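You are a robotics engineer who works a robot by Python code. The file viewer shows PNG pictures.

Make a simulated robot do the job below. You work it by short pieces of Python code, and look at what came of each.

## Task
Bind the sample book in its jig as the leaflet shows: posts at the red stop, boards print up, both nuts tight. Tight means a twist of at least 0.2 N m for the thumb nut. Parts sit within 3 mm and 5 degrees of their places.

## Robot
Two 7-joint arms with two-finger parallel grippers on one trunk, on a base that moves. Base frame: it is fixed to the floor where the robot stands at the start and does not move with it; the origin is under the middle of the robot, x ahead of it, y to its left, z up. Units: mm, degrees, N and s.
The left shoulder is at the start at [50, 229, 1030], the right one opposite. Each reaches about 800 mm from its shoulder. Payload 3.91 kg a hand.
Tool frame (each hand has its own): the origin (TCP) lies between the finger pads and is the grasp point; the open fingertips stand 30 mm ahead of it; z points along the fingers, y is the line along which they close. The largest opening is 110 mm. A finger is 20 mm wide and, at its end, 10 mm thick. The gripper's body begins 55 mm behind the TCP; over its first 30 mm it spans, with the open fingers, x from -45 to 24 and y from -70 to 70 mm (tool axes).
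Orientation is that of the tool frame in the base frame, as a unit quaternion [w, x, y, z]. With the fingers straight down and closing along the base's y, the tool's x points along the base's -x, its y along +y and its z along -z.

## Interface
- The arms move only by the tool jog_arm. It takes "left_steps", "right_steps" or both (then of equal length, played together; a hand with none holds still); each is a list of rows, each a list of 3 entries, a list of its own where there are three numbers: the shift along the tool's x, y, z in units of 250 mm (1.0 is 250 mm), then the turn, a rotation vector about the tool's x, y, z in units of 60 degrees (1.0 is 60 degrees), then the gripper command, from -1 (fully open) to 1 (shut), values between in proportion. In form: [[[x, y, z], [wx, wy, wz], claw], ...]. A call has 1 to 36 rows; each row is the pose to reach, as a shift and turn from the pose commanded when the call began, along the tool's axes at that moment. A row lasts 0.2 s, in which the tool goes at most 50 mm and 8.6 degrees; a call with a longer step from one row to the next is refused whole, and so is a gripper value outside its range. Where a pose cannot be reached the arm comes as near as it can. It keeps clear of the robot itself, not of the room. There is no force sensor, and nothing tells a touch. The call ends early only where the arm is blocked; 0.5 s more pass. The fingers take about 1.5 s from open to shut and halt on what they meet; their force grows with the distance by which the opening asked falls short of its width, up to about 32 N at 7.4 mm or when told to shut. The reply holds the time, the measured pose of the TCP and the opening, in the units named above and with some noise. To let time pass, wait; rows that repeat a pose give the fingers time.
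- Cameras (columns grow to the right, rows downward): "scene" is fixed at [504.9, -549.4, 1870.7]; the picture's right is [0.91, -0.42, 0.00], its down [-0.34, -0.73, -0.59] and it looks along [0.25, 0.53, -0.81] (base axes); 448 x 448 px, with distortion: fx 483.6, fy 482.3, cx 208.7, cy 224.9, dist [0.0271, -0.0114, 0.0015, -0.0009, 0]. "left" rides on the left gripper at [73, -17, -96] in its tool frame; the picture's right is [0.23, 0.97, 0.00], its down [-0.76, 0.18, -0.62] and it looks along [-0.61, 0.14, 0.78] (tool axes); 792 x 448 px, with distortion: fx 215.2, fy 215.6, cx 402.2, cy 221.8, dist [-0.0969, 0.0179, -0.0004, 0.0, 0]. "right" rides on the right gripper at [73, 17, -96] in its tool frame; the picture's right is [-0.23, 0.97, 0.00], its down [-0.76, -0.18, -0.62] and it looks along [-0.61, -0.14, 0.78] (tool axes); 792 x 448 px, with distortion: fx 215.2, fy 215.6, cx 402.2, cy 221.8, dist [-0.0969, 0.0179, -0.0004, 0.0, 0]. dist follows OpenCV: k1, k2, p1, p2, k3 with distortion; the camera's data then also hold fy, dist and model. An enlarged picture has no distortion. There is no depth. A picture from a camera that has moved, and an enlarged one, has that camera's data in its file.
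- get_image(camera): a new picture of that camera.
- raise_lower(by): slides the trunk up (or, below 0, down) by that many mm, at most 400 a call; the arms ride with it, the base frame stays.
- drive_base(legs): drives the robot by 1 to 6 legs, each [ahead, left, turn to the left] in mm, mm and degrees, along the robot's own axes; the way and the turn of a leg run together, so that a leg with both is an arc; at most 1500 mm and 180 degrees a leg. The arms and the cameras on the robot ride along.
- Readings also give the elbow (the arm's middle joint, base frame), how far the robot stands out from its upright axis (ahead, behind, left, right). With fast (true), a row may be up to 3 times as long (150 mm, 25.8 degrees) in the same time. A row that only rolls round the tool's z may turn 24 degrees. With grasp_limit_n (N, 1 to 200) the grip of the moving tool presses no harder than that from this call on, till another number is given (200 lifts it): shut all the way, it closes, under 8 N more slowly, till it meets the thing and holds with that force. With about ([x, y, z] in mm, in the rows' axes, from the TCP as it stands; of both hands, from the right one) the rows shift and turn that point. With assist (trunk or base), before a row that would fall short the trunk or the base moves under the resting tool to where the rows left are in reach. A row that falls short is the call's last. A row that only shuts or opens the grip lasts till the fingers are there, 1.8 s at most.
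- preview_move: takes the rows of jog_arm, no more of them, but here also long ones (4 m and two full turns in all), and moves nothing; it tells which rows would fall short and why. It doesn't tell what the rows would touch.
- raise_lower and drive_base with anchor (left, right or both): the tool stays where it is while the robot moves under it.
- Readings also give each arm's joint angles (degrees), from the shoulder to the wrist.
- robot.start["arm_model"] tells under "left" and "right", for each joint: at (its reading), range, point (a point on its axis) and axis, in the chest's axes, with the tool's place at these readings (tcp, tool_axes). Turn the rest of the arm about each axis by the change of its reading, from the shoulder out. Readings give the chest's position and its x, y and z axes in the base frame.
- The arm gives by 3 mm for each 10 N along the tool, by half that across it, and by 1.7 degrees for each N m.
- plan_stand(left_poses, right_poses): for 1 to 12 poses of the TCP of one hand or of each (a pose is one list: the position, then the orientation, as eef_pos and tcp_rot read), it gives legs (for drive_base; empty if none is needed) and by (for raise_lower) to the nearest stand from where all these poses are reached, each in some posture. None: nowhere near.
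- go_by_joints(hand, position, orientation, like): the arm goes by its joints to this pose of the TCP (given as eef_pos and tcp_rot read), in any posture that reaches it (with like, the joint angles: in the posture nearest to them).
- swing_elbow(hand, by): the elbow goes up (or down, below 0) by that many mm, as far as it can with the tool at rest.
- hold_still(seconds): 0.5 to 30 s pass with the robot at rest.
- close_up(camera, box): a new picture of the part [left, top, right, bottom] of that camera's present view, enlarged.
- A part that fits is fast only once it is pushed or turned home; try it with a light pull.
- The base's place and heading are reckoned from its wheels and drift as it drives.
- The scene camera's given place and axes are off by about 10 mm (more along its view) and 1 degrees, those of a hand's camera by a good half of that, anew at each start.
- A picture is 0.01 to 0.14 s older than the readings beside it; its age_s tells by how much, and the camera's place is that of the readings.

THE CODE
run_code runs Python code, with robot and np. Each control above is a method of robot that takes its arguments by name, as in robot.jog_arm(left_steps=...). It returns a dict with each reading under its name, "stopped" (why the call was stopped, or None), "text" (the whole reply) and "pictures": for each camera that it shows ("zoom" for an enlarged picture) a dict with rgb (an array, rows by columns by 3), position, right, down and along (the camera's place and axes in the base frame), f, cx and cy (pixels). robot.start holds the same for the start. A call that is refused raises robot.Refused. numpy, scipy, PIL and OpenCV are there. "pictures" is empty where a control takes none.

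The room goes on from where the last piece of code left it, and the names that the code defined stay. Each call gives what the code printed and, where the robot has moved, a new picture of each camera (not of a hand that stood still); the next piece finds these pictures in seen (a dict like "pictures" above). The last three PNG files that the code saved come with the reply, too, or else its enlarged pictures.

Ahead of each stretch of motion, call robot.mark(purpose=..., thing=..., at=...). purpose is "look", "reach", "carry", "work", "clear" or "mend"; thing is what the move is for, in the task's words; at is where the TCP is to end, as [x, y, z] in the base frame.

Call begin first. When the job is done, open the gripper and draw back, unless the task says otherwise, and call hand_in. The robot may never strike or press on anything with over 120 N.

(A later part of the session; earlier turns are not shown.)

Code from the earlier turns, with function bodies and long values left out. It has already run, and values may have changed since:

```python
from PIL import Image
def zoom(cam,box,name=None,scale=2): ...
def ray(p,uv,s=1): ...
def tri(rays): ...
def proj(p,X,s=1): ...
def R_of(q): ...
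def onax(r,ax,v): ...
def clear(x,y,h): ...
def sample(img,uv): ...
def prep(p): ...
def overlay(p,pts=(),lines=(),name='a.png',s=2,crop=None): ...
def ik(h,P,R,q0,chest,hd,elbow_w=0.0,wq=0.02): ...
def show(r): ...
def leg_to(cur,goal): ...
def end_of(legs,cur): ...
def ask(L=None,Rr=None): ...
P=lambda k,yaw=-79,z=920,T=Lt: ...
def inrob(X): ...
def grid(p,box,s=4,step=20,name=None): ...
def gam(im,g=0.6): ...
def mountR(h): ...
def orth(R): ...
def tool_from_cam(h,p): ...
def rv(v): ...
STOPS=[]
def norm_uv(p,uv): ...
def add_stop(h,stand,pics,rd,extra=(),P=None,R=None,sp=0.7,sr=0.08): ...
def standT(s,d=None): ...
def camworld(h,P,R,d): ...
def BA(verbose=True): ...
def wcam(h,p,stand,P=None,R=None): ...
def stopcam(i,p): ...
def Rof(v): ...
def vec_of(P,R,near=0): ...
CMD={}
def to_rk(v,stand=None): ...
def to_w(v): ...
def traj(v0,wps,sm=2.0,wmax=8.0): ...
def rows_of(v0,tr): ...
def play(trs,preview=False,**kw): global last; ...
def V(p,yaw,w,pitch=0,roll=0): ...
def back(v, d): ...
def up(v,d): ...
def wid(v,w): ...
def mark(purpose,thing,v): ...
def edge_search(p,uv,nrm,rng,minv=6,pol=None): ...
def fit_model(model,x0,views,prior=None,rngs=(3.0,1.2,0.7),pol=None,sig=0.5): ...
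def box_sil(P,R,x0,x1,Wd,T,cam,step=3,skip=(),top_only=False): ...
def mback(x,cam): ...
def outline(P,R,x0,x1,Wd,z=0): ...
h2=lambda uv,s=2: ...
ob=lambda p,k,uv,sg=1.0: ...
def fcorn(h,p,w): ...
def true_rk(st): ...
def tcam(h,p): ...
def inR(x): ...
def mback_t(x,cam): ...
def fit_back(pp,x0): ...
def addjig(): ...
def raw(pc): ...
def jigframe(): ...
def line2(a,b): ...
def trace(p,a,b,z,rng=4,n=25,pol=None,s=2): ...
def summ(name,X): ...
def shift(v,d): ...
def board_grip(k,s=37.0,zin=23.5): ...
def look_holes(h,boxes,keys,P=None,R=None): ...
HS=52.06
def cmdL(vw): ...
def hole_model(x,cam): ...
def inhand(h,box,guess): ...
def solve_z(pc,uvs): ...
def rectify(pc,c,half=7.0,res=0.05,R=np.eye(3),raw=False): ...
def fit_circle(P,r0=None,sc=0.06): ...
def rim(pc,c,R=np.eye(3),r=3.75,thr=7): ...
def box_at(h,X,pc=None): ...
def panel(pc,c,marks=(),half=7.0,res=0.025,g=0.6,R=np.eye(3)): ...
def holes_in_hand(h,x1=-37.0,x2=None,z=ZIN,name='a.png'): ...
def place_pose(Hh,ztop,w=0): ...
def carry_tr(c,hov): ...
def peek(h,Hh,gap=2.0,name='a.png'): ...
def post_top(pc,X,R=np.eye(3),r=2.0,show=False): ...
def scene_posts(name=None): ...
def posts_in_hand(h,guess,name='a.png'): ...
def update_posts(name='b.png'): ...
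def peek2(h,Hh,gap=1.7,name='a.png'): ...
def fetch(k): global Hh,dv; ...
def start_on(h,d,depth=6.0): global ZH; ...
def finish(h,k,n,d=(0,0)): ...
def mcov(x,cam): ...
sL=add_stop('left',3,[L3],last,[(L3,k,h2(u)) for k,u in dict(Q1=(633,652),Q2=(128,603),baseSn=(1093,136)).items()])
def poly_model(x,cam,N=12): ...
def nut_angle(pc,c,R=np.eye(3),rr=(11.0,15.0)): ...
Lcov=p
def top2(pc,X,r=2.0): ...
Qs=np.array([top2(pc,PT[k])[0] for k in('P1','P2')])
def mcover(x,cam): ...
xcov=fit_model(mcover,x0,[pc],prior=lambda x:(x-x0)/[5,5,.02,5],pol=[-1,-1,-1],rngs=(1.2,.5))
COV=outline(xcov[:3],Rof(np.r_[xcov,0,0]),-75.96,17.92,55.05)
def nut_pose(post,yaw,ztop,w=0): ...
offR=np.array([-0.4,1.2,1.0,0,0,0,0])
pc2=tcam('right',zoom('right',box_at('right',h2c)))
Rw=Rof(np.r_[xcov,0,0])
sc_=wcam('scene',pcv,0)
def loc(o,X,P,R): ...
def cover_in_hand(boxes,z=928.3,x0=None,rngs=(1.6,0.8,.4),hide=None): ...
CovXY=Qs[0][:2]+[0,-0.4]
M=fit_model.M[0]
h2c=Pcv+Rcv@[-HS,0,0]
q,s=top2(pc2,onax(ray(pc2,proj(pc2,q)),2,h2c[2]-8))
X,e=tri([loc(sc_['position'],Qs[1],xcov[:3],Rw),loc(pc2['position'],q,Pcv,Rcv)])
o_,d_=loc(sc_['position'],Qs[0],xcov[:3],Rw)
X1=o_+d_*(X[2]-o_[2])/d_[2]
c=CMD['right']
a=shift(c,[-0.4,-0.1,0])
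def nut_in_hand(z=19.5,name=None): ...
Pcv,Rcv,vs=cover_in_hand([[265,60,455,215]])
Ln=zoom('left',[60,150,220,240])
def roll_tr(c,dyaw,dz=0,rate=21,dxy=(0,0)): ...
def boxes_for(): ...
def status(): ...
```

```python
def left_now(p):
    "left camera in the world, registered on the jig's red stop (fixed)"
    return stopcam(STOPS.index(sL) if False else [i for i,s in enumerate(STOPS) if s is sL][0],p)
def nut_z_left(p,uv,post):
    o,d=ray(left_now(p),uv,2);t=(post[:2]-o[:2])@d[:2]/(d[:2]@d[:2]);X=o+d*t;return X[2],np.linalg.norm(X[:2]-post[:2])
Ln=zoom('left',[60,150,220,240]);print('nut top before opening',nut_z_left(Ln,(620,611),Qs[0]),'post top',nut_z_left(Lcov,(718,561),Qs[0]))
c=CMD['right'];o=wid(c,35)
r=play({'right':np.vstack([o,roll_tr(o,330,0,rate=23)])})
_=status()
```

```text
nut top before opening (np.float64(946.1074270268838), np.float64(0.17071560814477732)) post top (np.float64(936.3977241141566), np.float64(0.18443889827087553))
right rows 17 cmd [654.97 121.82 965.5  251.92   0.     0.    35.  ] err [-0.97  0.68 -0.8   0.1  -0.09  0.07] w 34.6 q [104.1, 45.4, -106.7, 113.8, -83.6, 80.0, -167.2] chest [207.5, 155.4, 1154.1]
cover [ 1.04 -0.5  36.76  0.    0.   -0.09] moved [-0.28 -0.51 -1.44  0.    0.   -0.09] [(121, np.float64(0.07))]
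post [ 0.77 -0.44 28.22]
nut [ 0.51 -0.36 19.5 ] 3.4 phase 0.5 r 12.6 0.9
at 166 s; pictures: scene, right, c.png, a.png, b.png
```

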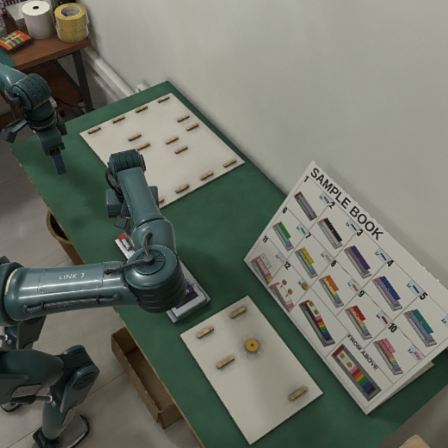

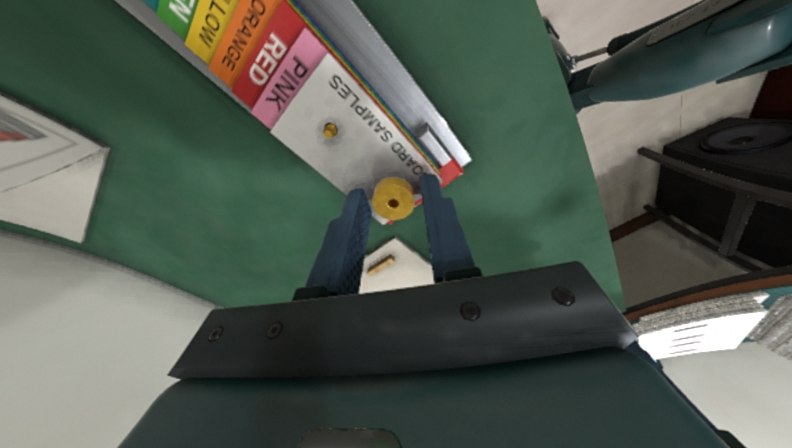

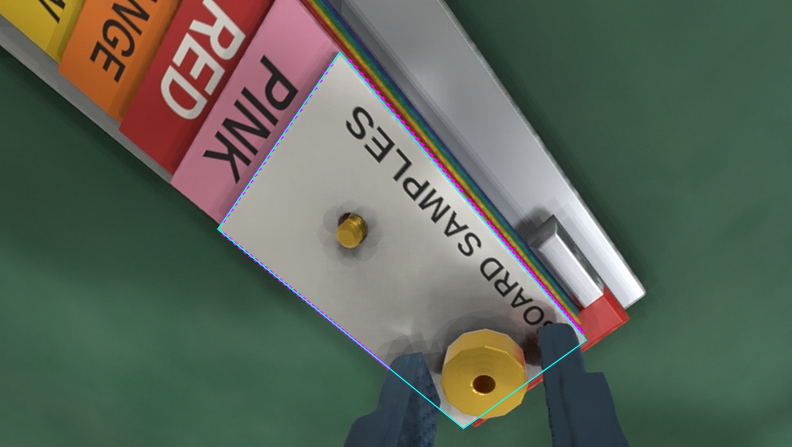

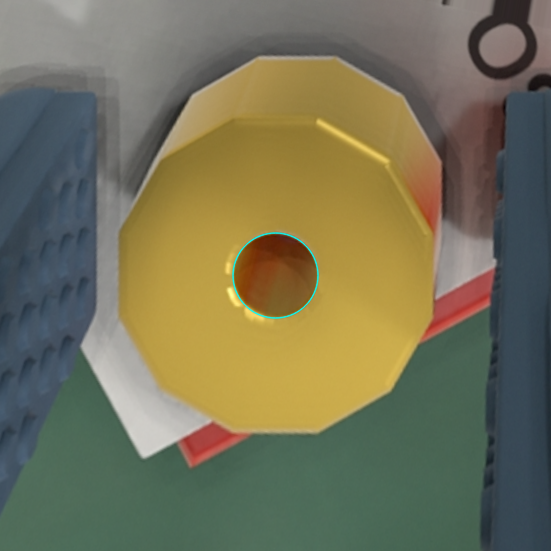

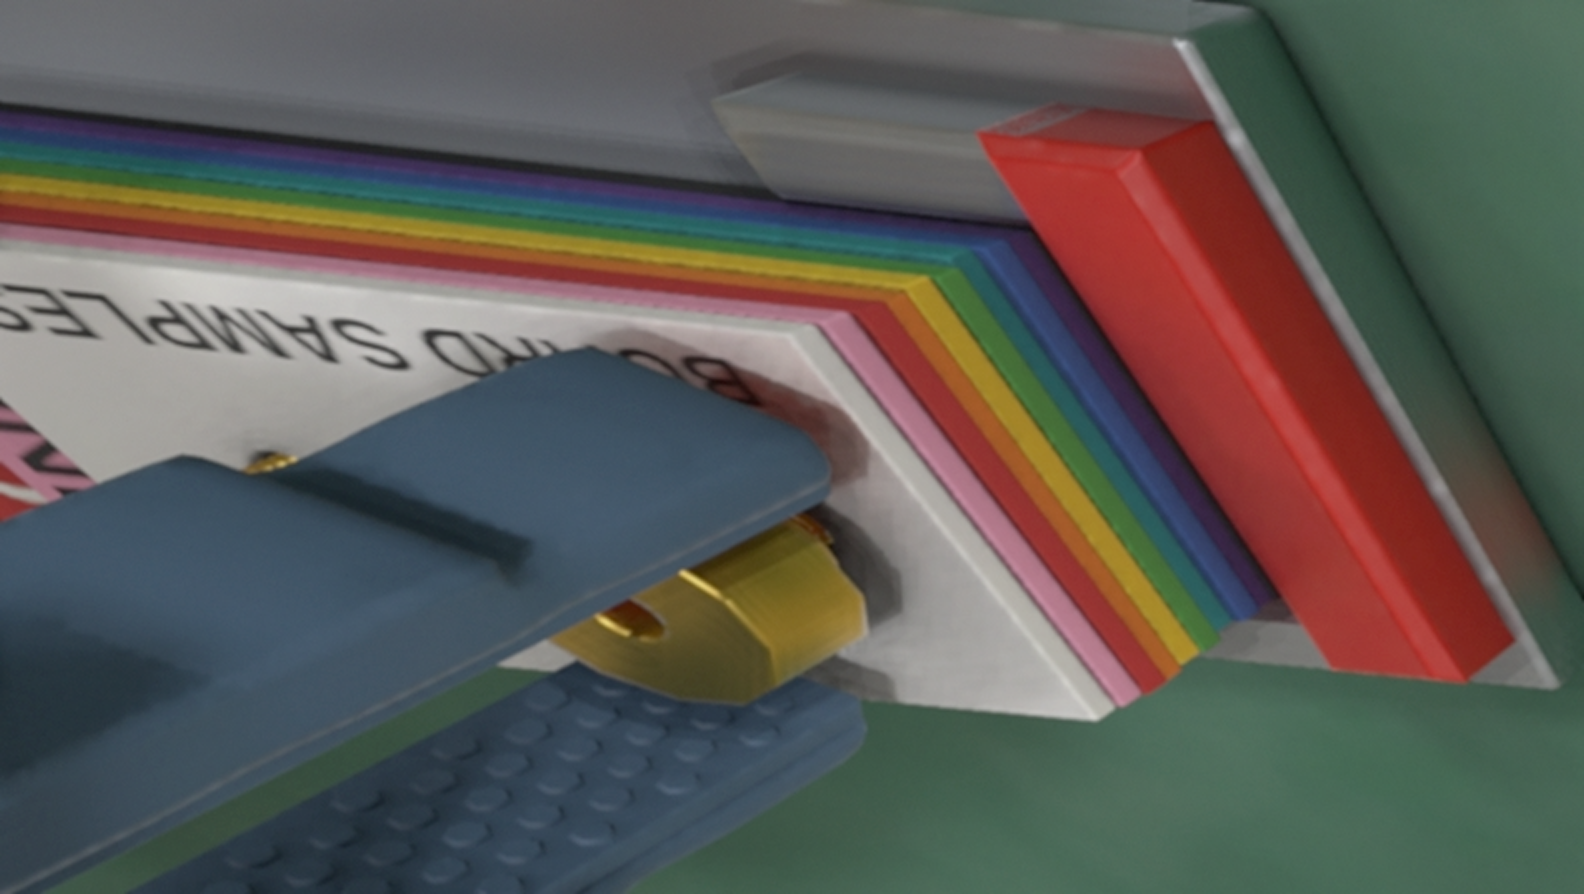

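```python
def nut_left(name='b.png',post=None,box=[60,150,220,240]):
    Ln=zoom('left',box);pc=left_now(Ln);post=Qs[0] if post is None else post
    # top bore of the nut: search along the post's axis
    a=np.linspace(0,2*np.pi,48,endpoint=False);d=np.stack([np.cos(a),np.sin(a),0*a],1);img=prep(pc);best=[]
    v=post[:2]-pc['position'][:2];s=np.array([-v[1],v[0],0])/np.linalg.norm(v)
    for z in np.arange(940,948.5,0.1):
        for k in np.arange(-1.2,1.21,0.15):
            c=np.r_[post[:2],z]+s*k;f=lambda rr:sample(img,proj(pc,c+d*rr))
            o=f(3.9);best.append((np.tanh(np.linalg.norm(f(2.8)-o,axis=1)/40).mean()-np.linalg.norm(o-np.median(o,0),axis=1).mean()/60,z,k))
    b=max(best);c=np.r_[post[:2],b[1]]+s*b[2];print('nut top z (left camera)',np.round(b,2))
    overlay(dict(Ln,rgb=gam(Ln['rgb'],.8)),[],[proj(pc,c+np.vstack([d,d[:1]])*3.35)],name=name);return b[1]
c=CMD['right'];g=wid(c,0)
r=play({'right':np.vstack([g,roll_tr(g,-330,-1.2)])},grasp_limit_n=20)
_=status();z=nut_left()
```

```text
right rows 19 cmd [654.97 121.82 964.3  -78.08   0.     0.     0.  ] err [-0.27  0.78  0.3   0.25 -0.09 -0.07] w 24.6 q [120.2, 39.5, -126.5, 113.5, -74.0, 66.9, 159.7] chest [208.4, 156.0, 1151.6]
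cover [ 1.29 -0.17 36.16  0.   -0.   -0.03] moved [ 0.15 -0.84 -0.84  0.   -0.   -0.03] [(114, np.float64(0.08))]
post [ 1.02 -0.25 27.61]
nut [ 0.74 -0.03 19.5 ] 3.44 phase 0.5 r 12.6 0.82
nut top z (left camera) [  0.69 945.4    1.05]
at 171 s; pictures: scene, right, c.png, a.png, b.png
```

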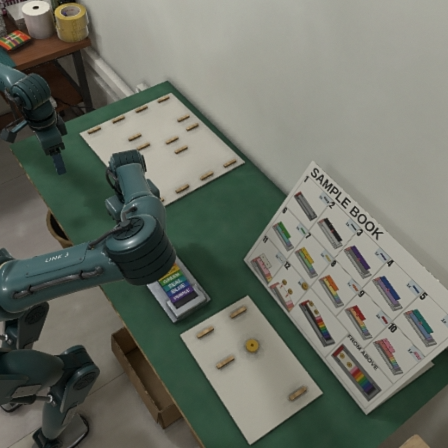

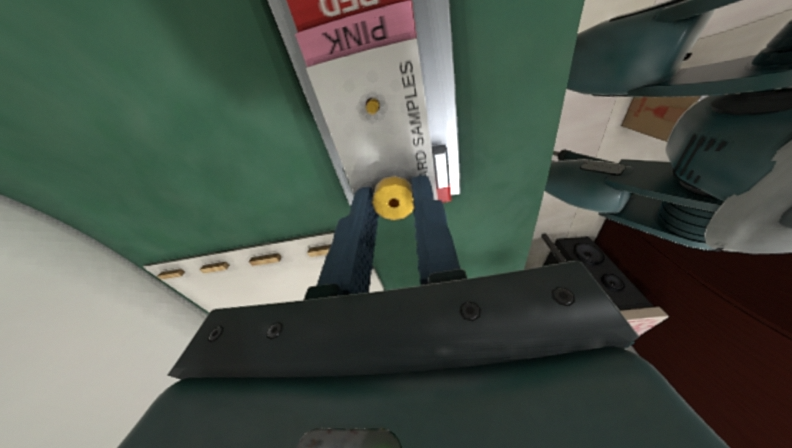

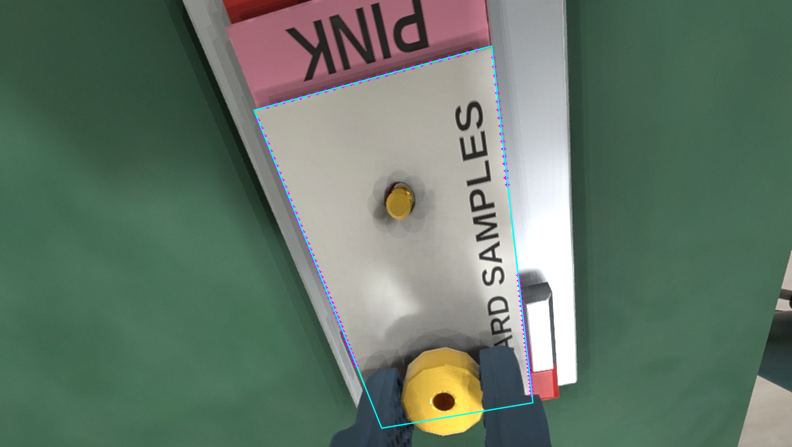

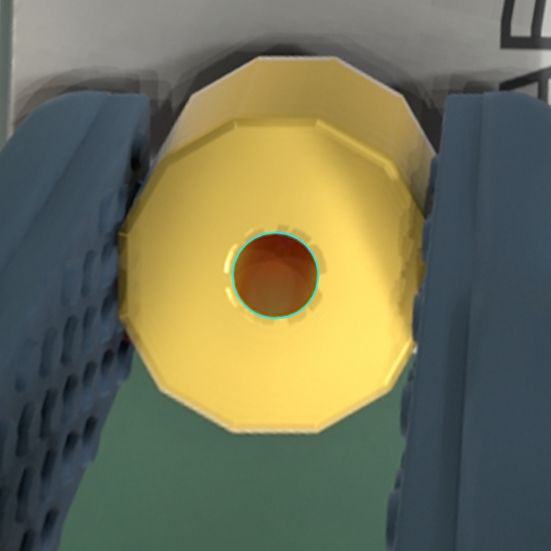

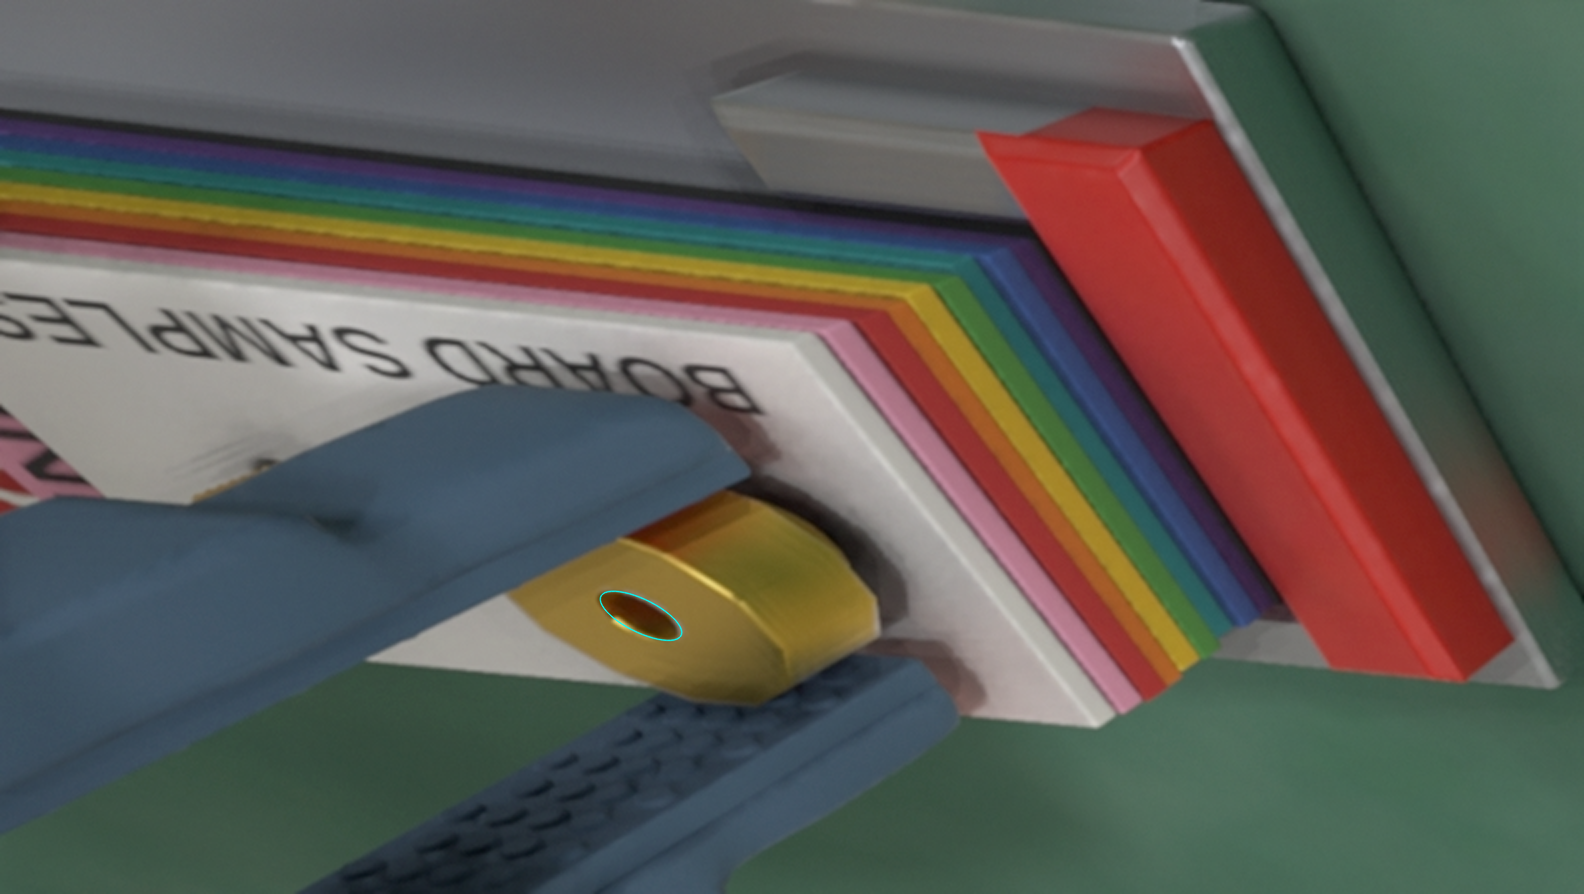

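```python
def stroke(ang=330,back_=330,dz=-1.4):
    o=wid(CMD['right'],35);tb=roll_tr(o,back_,0,rate=23);g=wid(tb[-1],0)
    play({'right':np.vstack([o,tb])})
    return play({'right':np.vstack([g,roll_tr(g,-ang,dz)])},grasp_limit_n=20)
r=stroke()
_=status();z=nut_left()
```

```text
right rows 17 cmd [654.97 121.82 964.3  251.92   0.     0.    35.  ] err [-0.57  0.28  0.    0.   -0.25  0.04] w 34.3 q [105.3, 45.2, -108.0, 113.6, -82.9, 79.2, -167.3] chest [206.3, 156.4, 1152.6]
right rows 19 cmd [654.97 121.82 962.9  -78.08   0.     0.     0.  ] err [-0.47  1.78  0.8  -0.16 -0.16  0.02] w 24.5 q [119.2, 39.9, -125.6, 113.5, -74.7, 67.4, 160.3] chest [206.4, 156.4, 1152.2]
cover [ 0.72 -0.14 34.91  0.   -0.01 -0.03] moved [-0.42 -0.81 -0.69  0.   -0.01 -0.03] [(117, np.float64(0.09))]
post [ 0.45 -0.23 26.36]
nut [-0.01 -0.09 19.5 ] 3.44 phase 0.5 r 12.6 0.79
nut top z (left camera) [  0.7 944.1   0.9]
at 180 s; pictures: scene, c.png, a.png, b.png
```

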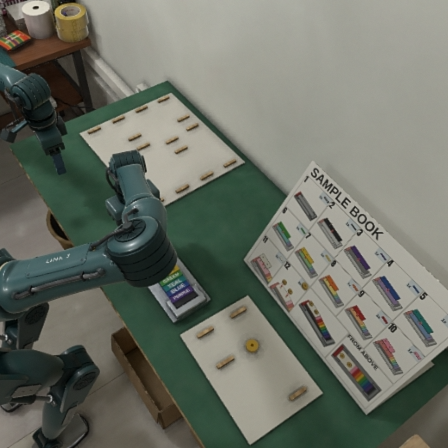

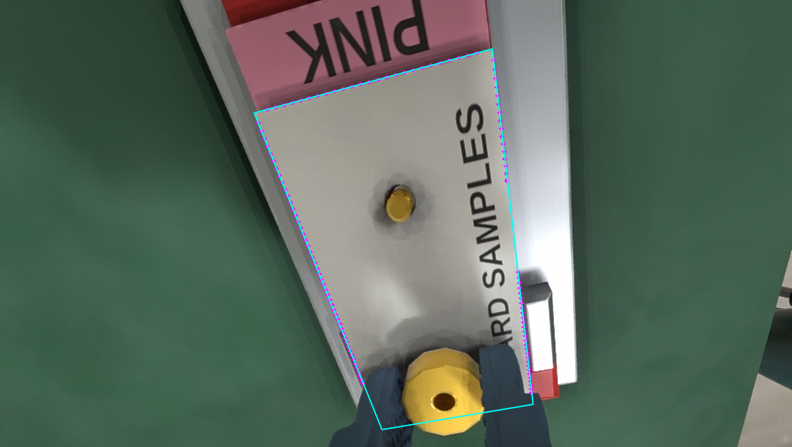

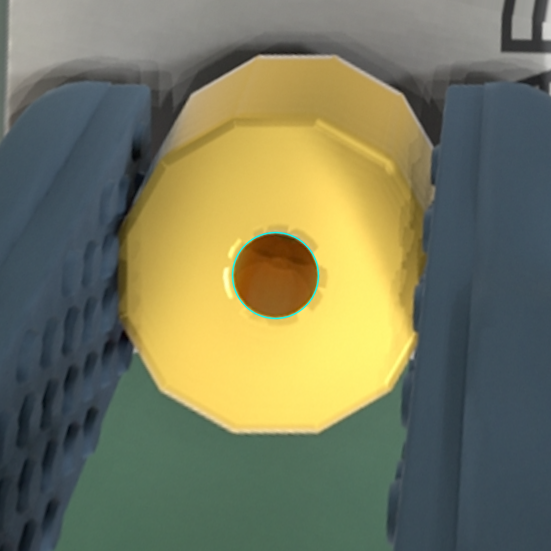

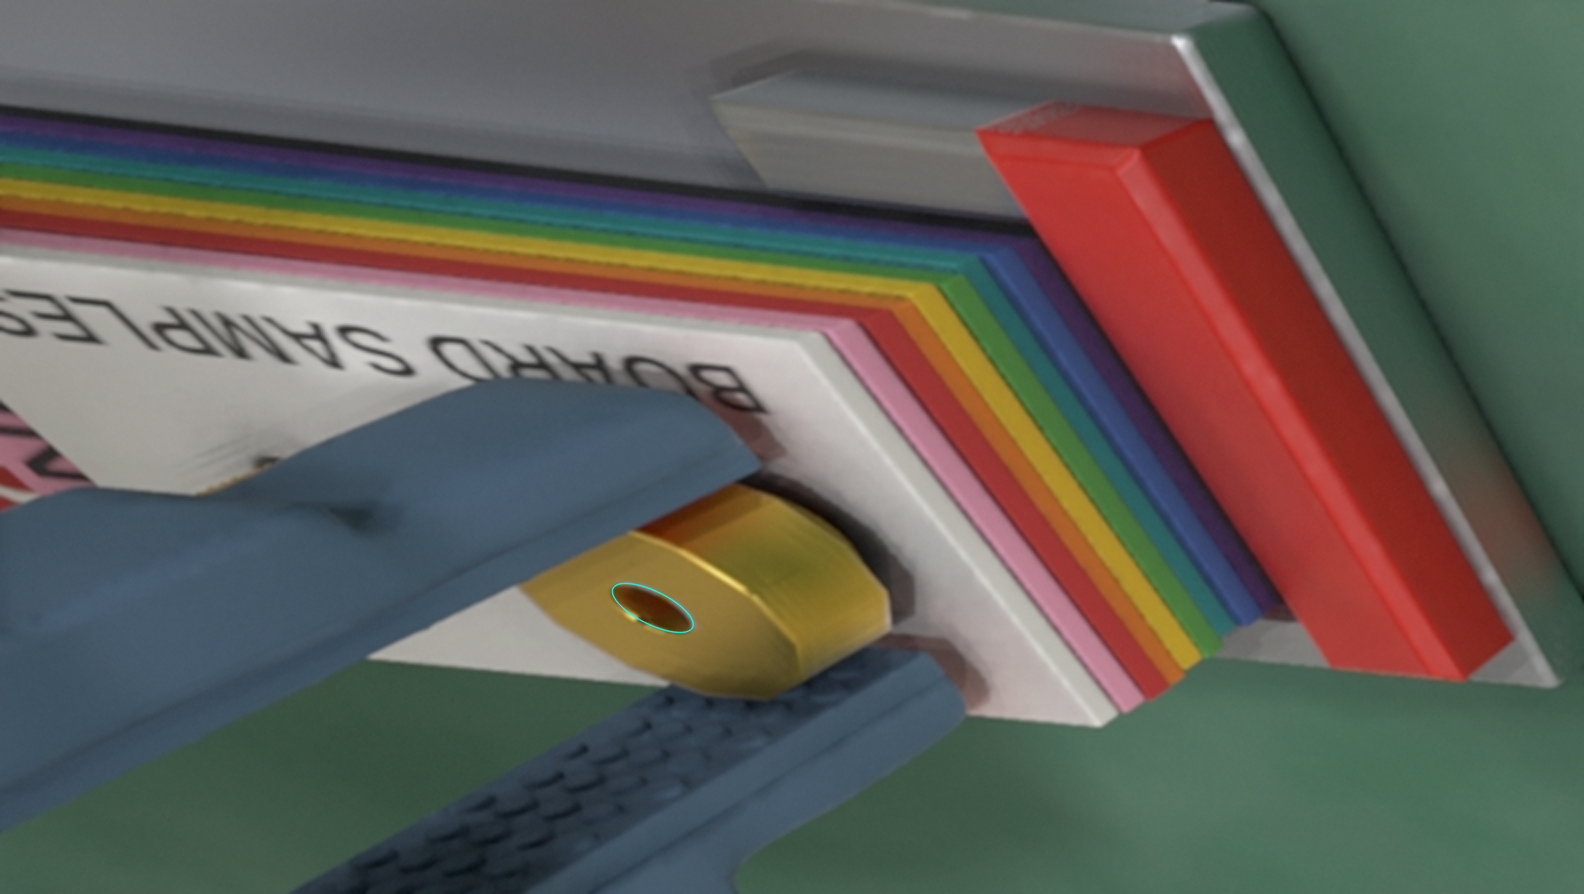

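```python
r=stroke(255,330,-1.0)
c0,ph,im=nut_in_hand(name='a.png');z=nut_left()
```

```text
right rows 17 cmd [654.97 121.82 962.9  251.92   0.     0.    35.  ] err [-0.67  1.48  0.5   0.26 -0.23 -0.12] w 34.3 q [104.7, 45.2, -107.8, 113.6, -83.3, 79.2, -167.6] chest [208.6, 156.3, 1152.4]
right rows 15 cmd [654.97 121.82 961.9   -3.08   0.     0.     0.  ] err [-1.87  0.98 -0.    0.1  -0.11 -0.12] w 24.4 q [115.0, 41.8, -120.2, 113.4, -77.3, 71.4, 86.1] chest [208.0, 156.0, 1151.2]
nut [-0.58  0.05 19.5 ] 3.6 phase 0.0 r 12.7 0.67
nut top z (left camera) [  0.23 943.7   -0.  ]
at 188 s; pictures: scene, right, a.png, b.png
```

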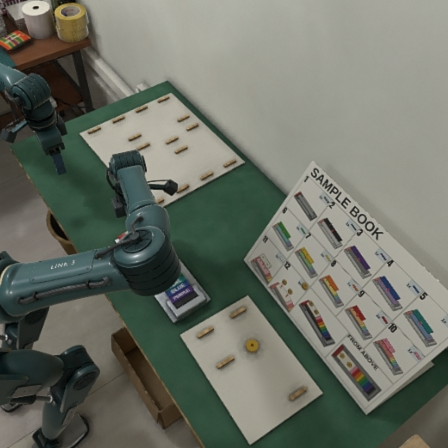

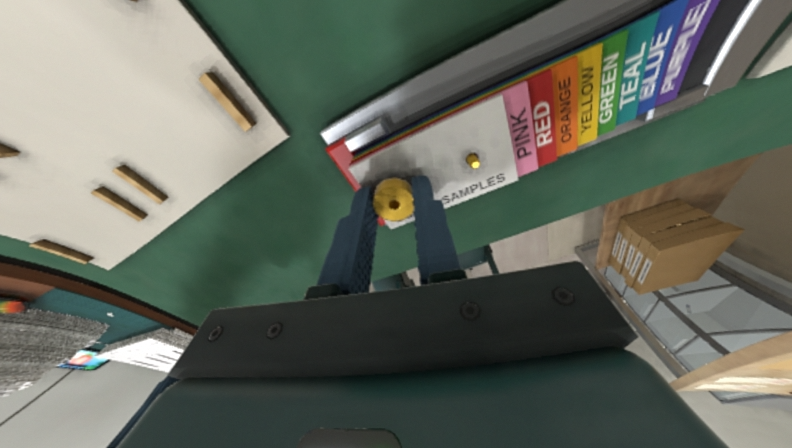

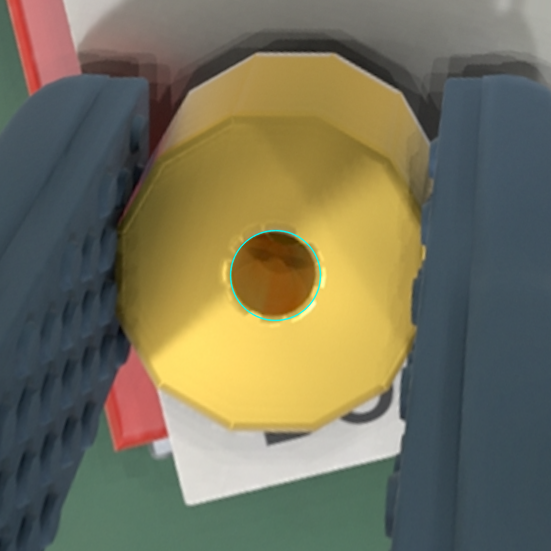

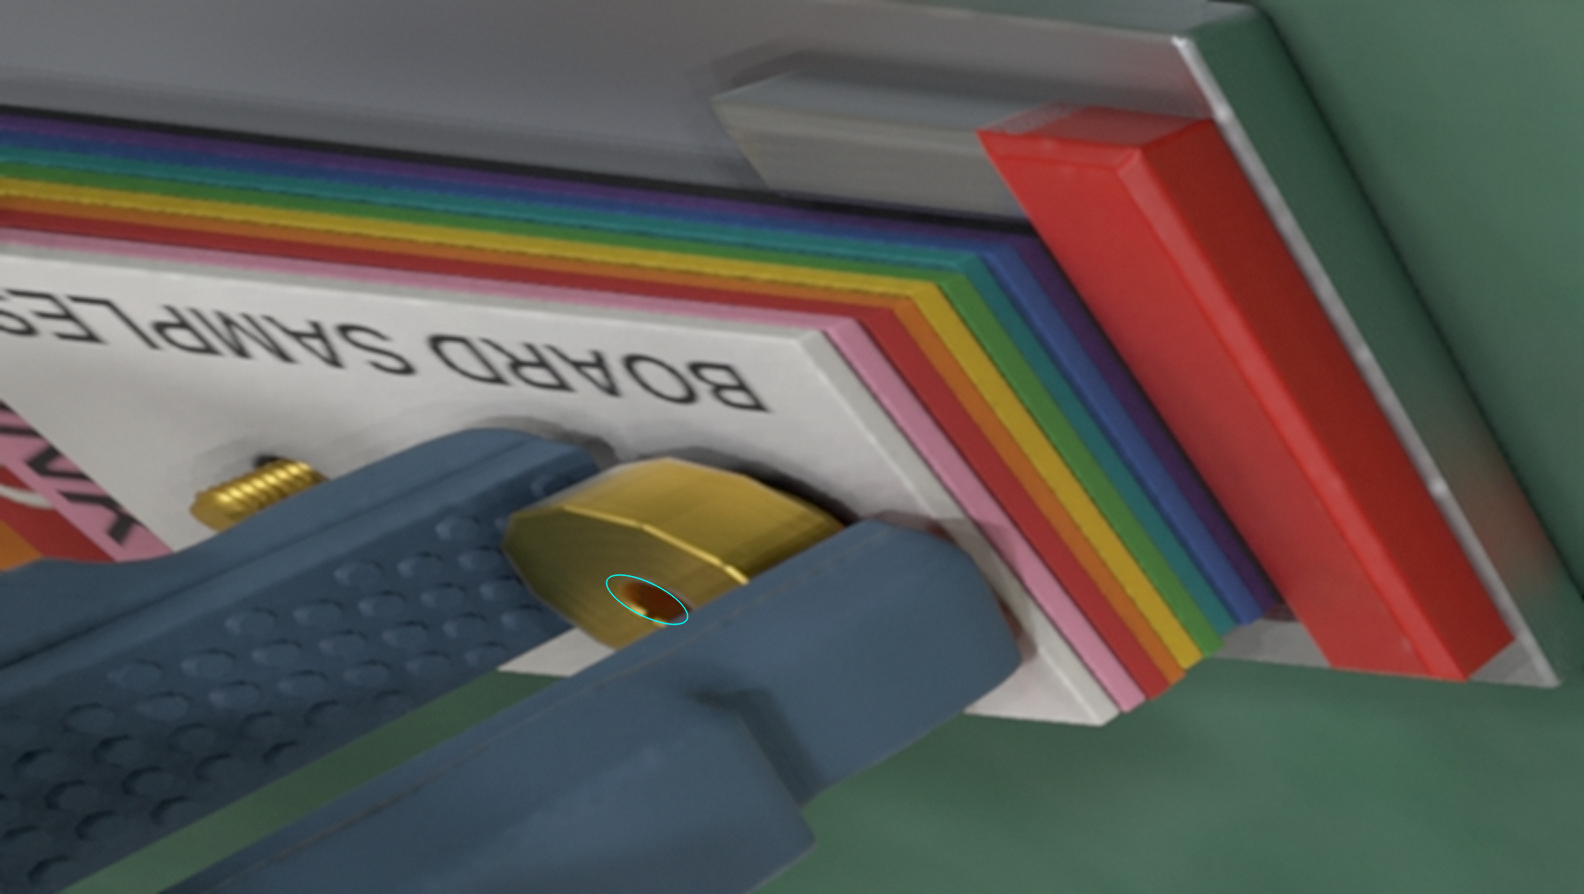

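```python
r=play({'right':roll_tr(CMD['right'],-75,0)})
_=status();z=nut_left()
```

```text
right rows 6 cmd [654.97 121.82 961.9  -78.08   0.     0.     0.  ] err [-1.87  0.78 -0.2   0.   -0.09 -0.07] w 24.4 q [119.2, 39.7, -126.0, 113.5, -74.9, 67.0, 160.1] chest [207.4, 156.2, 1152.8]
cover [ 0.41 -0.1  33.64  0.   -0.01  0.06] moved [-0.73 -0.76 -0.96  0.   -0.01  0.06] [(115, np.float64(0.09))]
post [ 0.14 -0.18 25.09]
nut [-0.47 -0.14 19.5 ] 3.44 phase 0.5 r 12.6 0.77
nut top z (left camera) [  0.65 943.1    0.9 ]
at 190 s; pictures: scene, right, c.png, a.png, b.png
```

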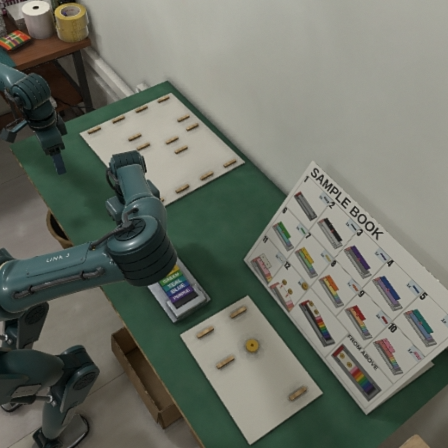

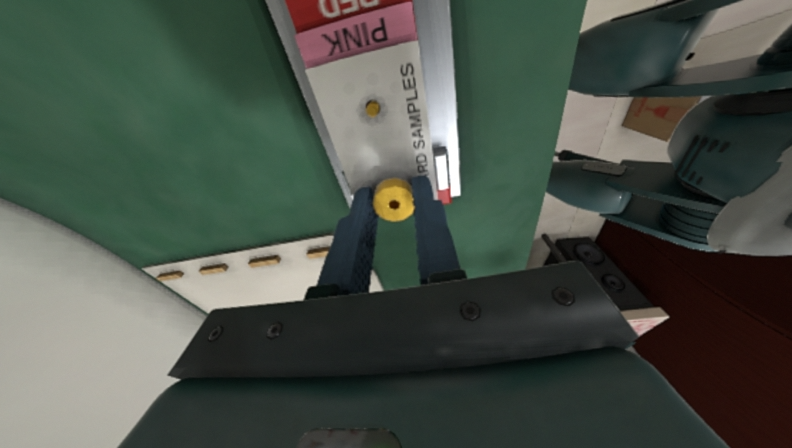

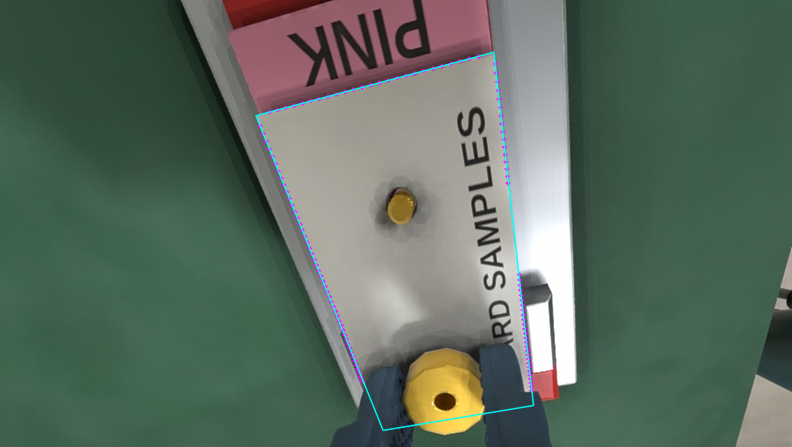

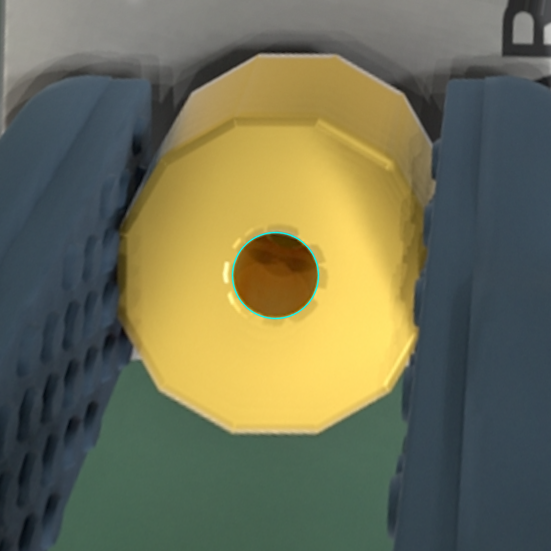

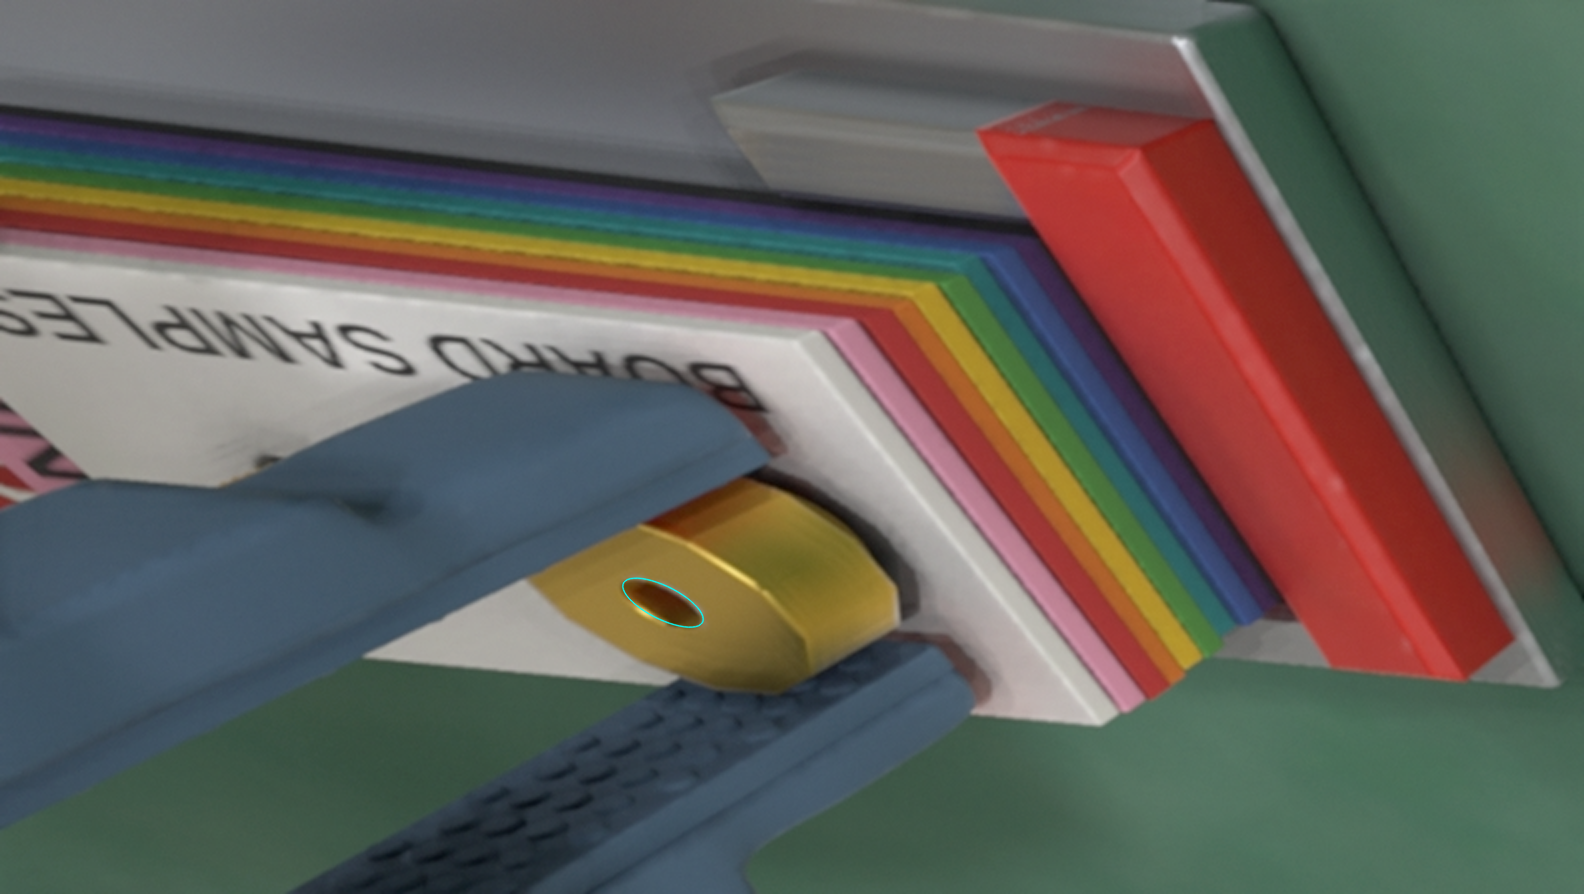

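```python
import inspect
print(CMD)
status()
```

```text
{'right': array([654.97, 121.82, 961.9 , -78.08,   0.  ,   0.  ,   0.  ]), 'left': array([533.6 , 381.  , 999.89, 185.21,  -0.1 ,   0.01,  68.  ])}
cover [ 0.41 -0.1  33.65  0.   -0.01  0.06] moved [-0.73 -0.76 -0.95  0.   -0.01  0.06] [(115, np.float64(0.09))]
post [ 0.14 -0.18 25.1 ]
nut [-0.49 -0.14 19.5 ] 3.44 phase 0.5 r 12.6 0.76
at 190 s; pictures: c.png, a.png, b.png
```

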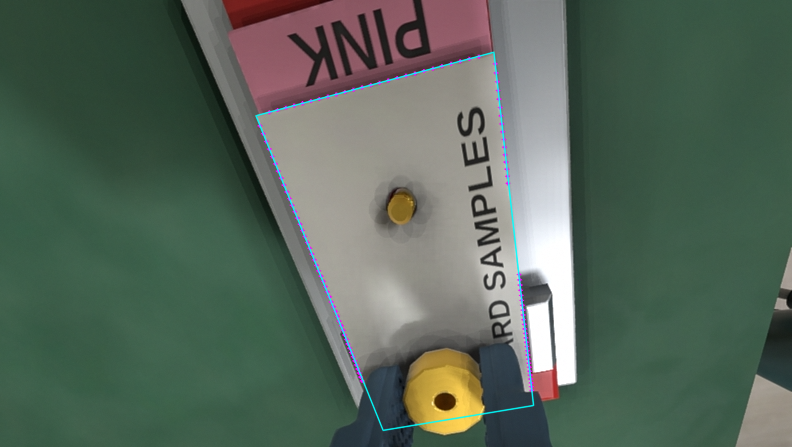

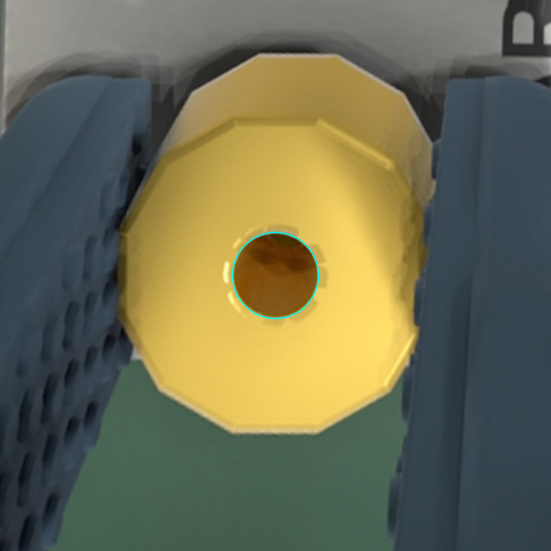

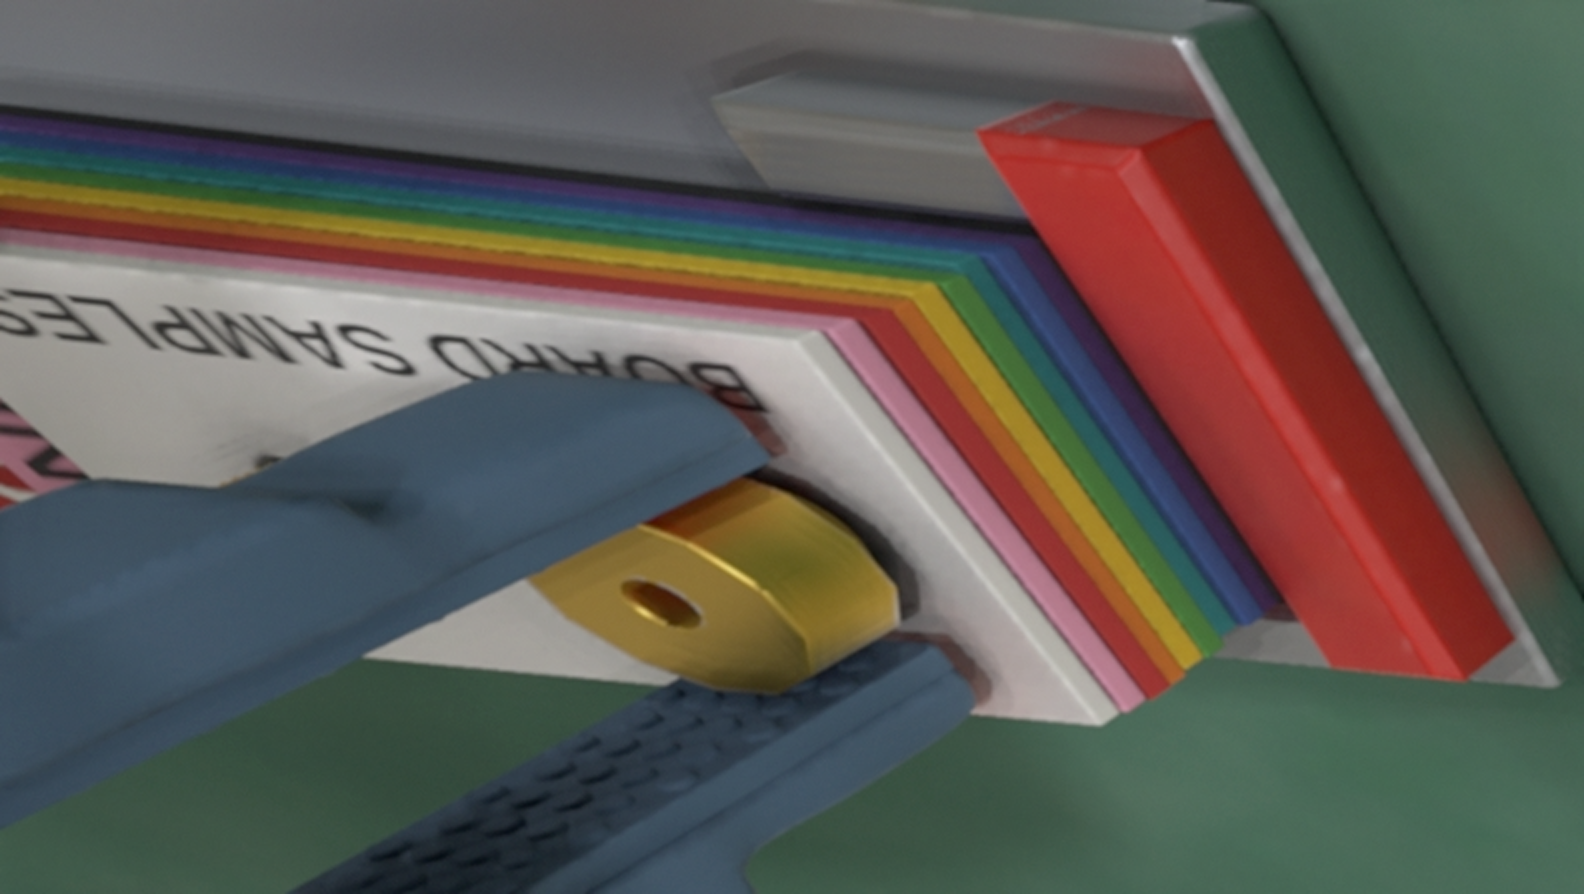

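```python
c=CMD['right'].copy()
mark('work','first thumb nut',c)
o=wid(c,35);tb=roll_tr(o,330,0,rate=23);g=wid(tb[-1],0)
play({'right':np.vstack([o,tb])})
L0=zoom('left',[60,150,220,240])
def yaw_err(r): return (vec_of(r['right_eef_pos'],R_of(r['right_tcp_rot']),CMD['right'][3])-CMD['right'][:6])[3]
r=play({'right':np.vstack([g,roll_tr(g,-45,-0.1)])},grasp_limit_n=20)
c0,ph,im=nut_in_hand(name='a.png');print('yaw err',yaw_err(r))
tot=45
while abs(yaw_err(r))<0.3 and abs((ph+15)%30-15)<2 and tot<180:
    r=play({'right':roll_tr(CMD['right'],-45,-0.1)});tot+=45
    c0,ph,im=nut_in_hand(name='a.png');print(tot,'yaw err',yaw_err(r))
nut_left('b.png')
```

```text
right rows 17 cmd [654.97 121.82 961.9  251.92   0.     0.    35.  ] err [-2.27  1.08 -0.   -0.06  0.    0.  ] w 34.4 q [105.7, 45.0, -108.5, 113.6, -82.7, 79.0, -167.3] chest [207.0, 155.8, 1151.3]
right rows 5 cmd [654.97 121.82 961.8  206.92   0.     0.     0.  ] err [-2.27  0.88 -0.2   0.01  0.    0.  ] w 24.4 q [106.8, 44.7, -109.9, 113.6, -82.1, 78.2, -122.4] chest [207.1, 155.7, 1150.8]
nut [-0.53 -0.12 19.5 ] 3.4 phase 0.5 r 12.6 0.8
yaw err 0.009139156800557657
right rows 4 cmd [654.97 121.82 961.7  161.92   0.     0.     0.  ] err [-2.27  1.08 -0.2   0.13 -0.02  0.11] w 24.4 q [108.0, 44.4, -111.3, 113.6, -81.4, 77.3, -77.7] chest [206.8, 156.3, 1149.4]
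nut [-0.54 -0.12 19.5 ] 3.41 phase 0.5 r 12.6 0.82
90 yaw err 0.13034977858353614
right rows 4 cmd [654.97 121.82 961.6  116.92   0.     0.     0.  ] err [-2.07  1.18 -0.2   0.3   0.    0.  ] w 24.4 q [109.3, 43.9, -113.1, 113.5, -80.8, 76.1, -33.1] chest [208.1, 155.1, 1150.6]
nut [-0.67 -0.04 19.5 ] 3.51 phase 1.0 r 12.6 0.74
135 yaw err 0.30333583758744
nut top z (left camera) [  0.76 943.     1.05]
at 198 s; pictures: scene, right, a.png, b.png
```

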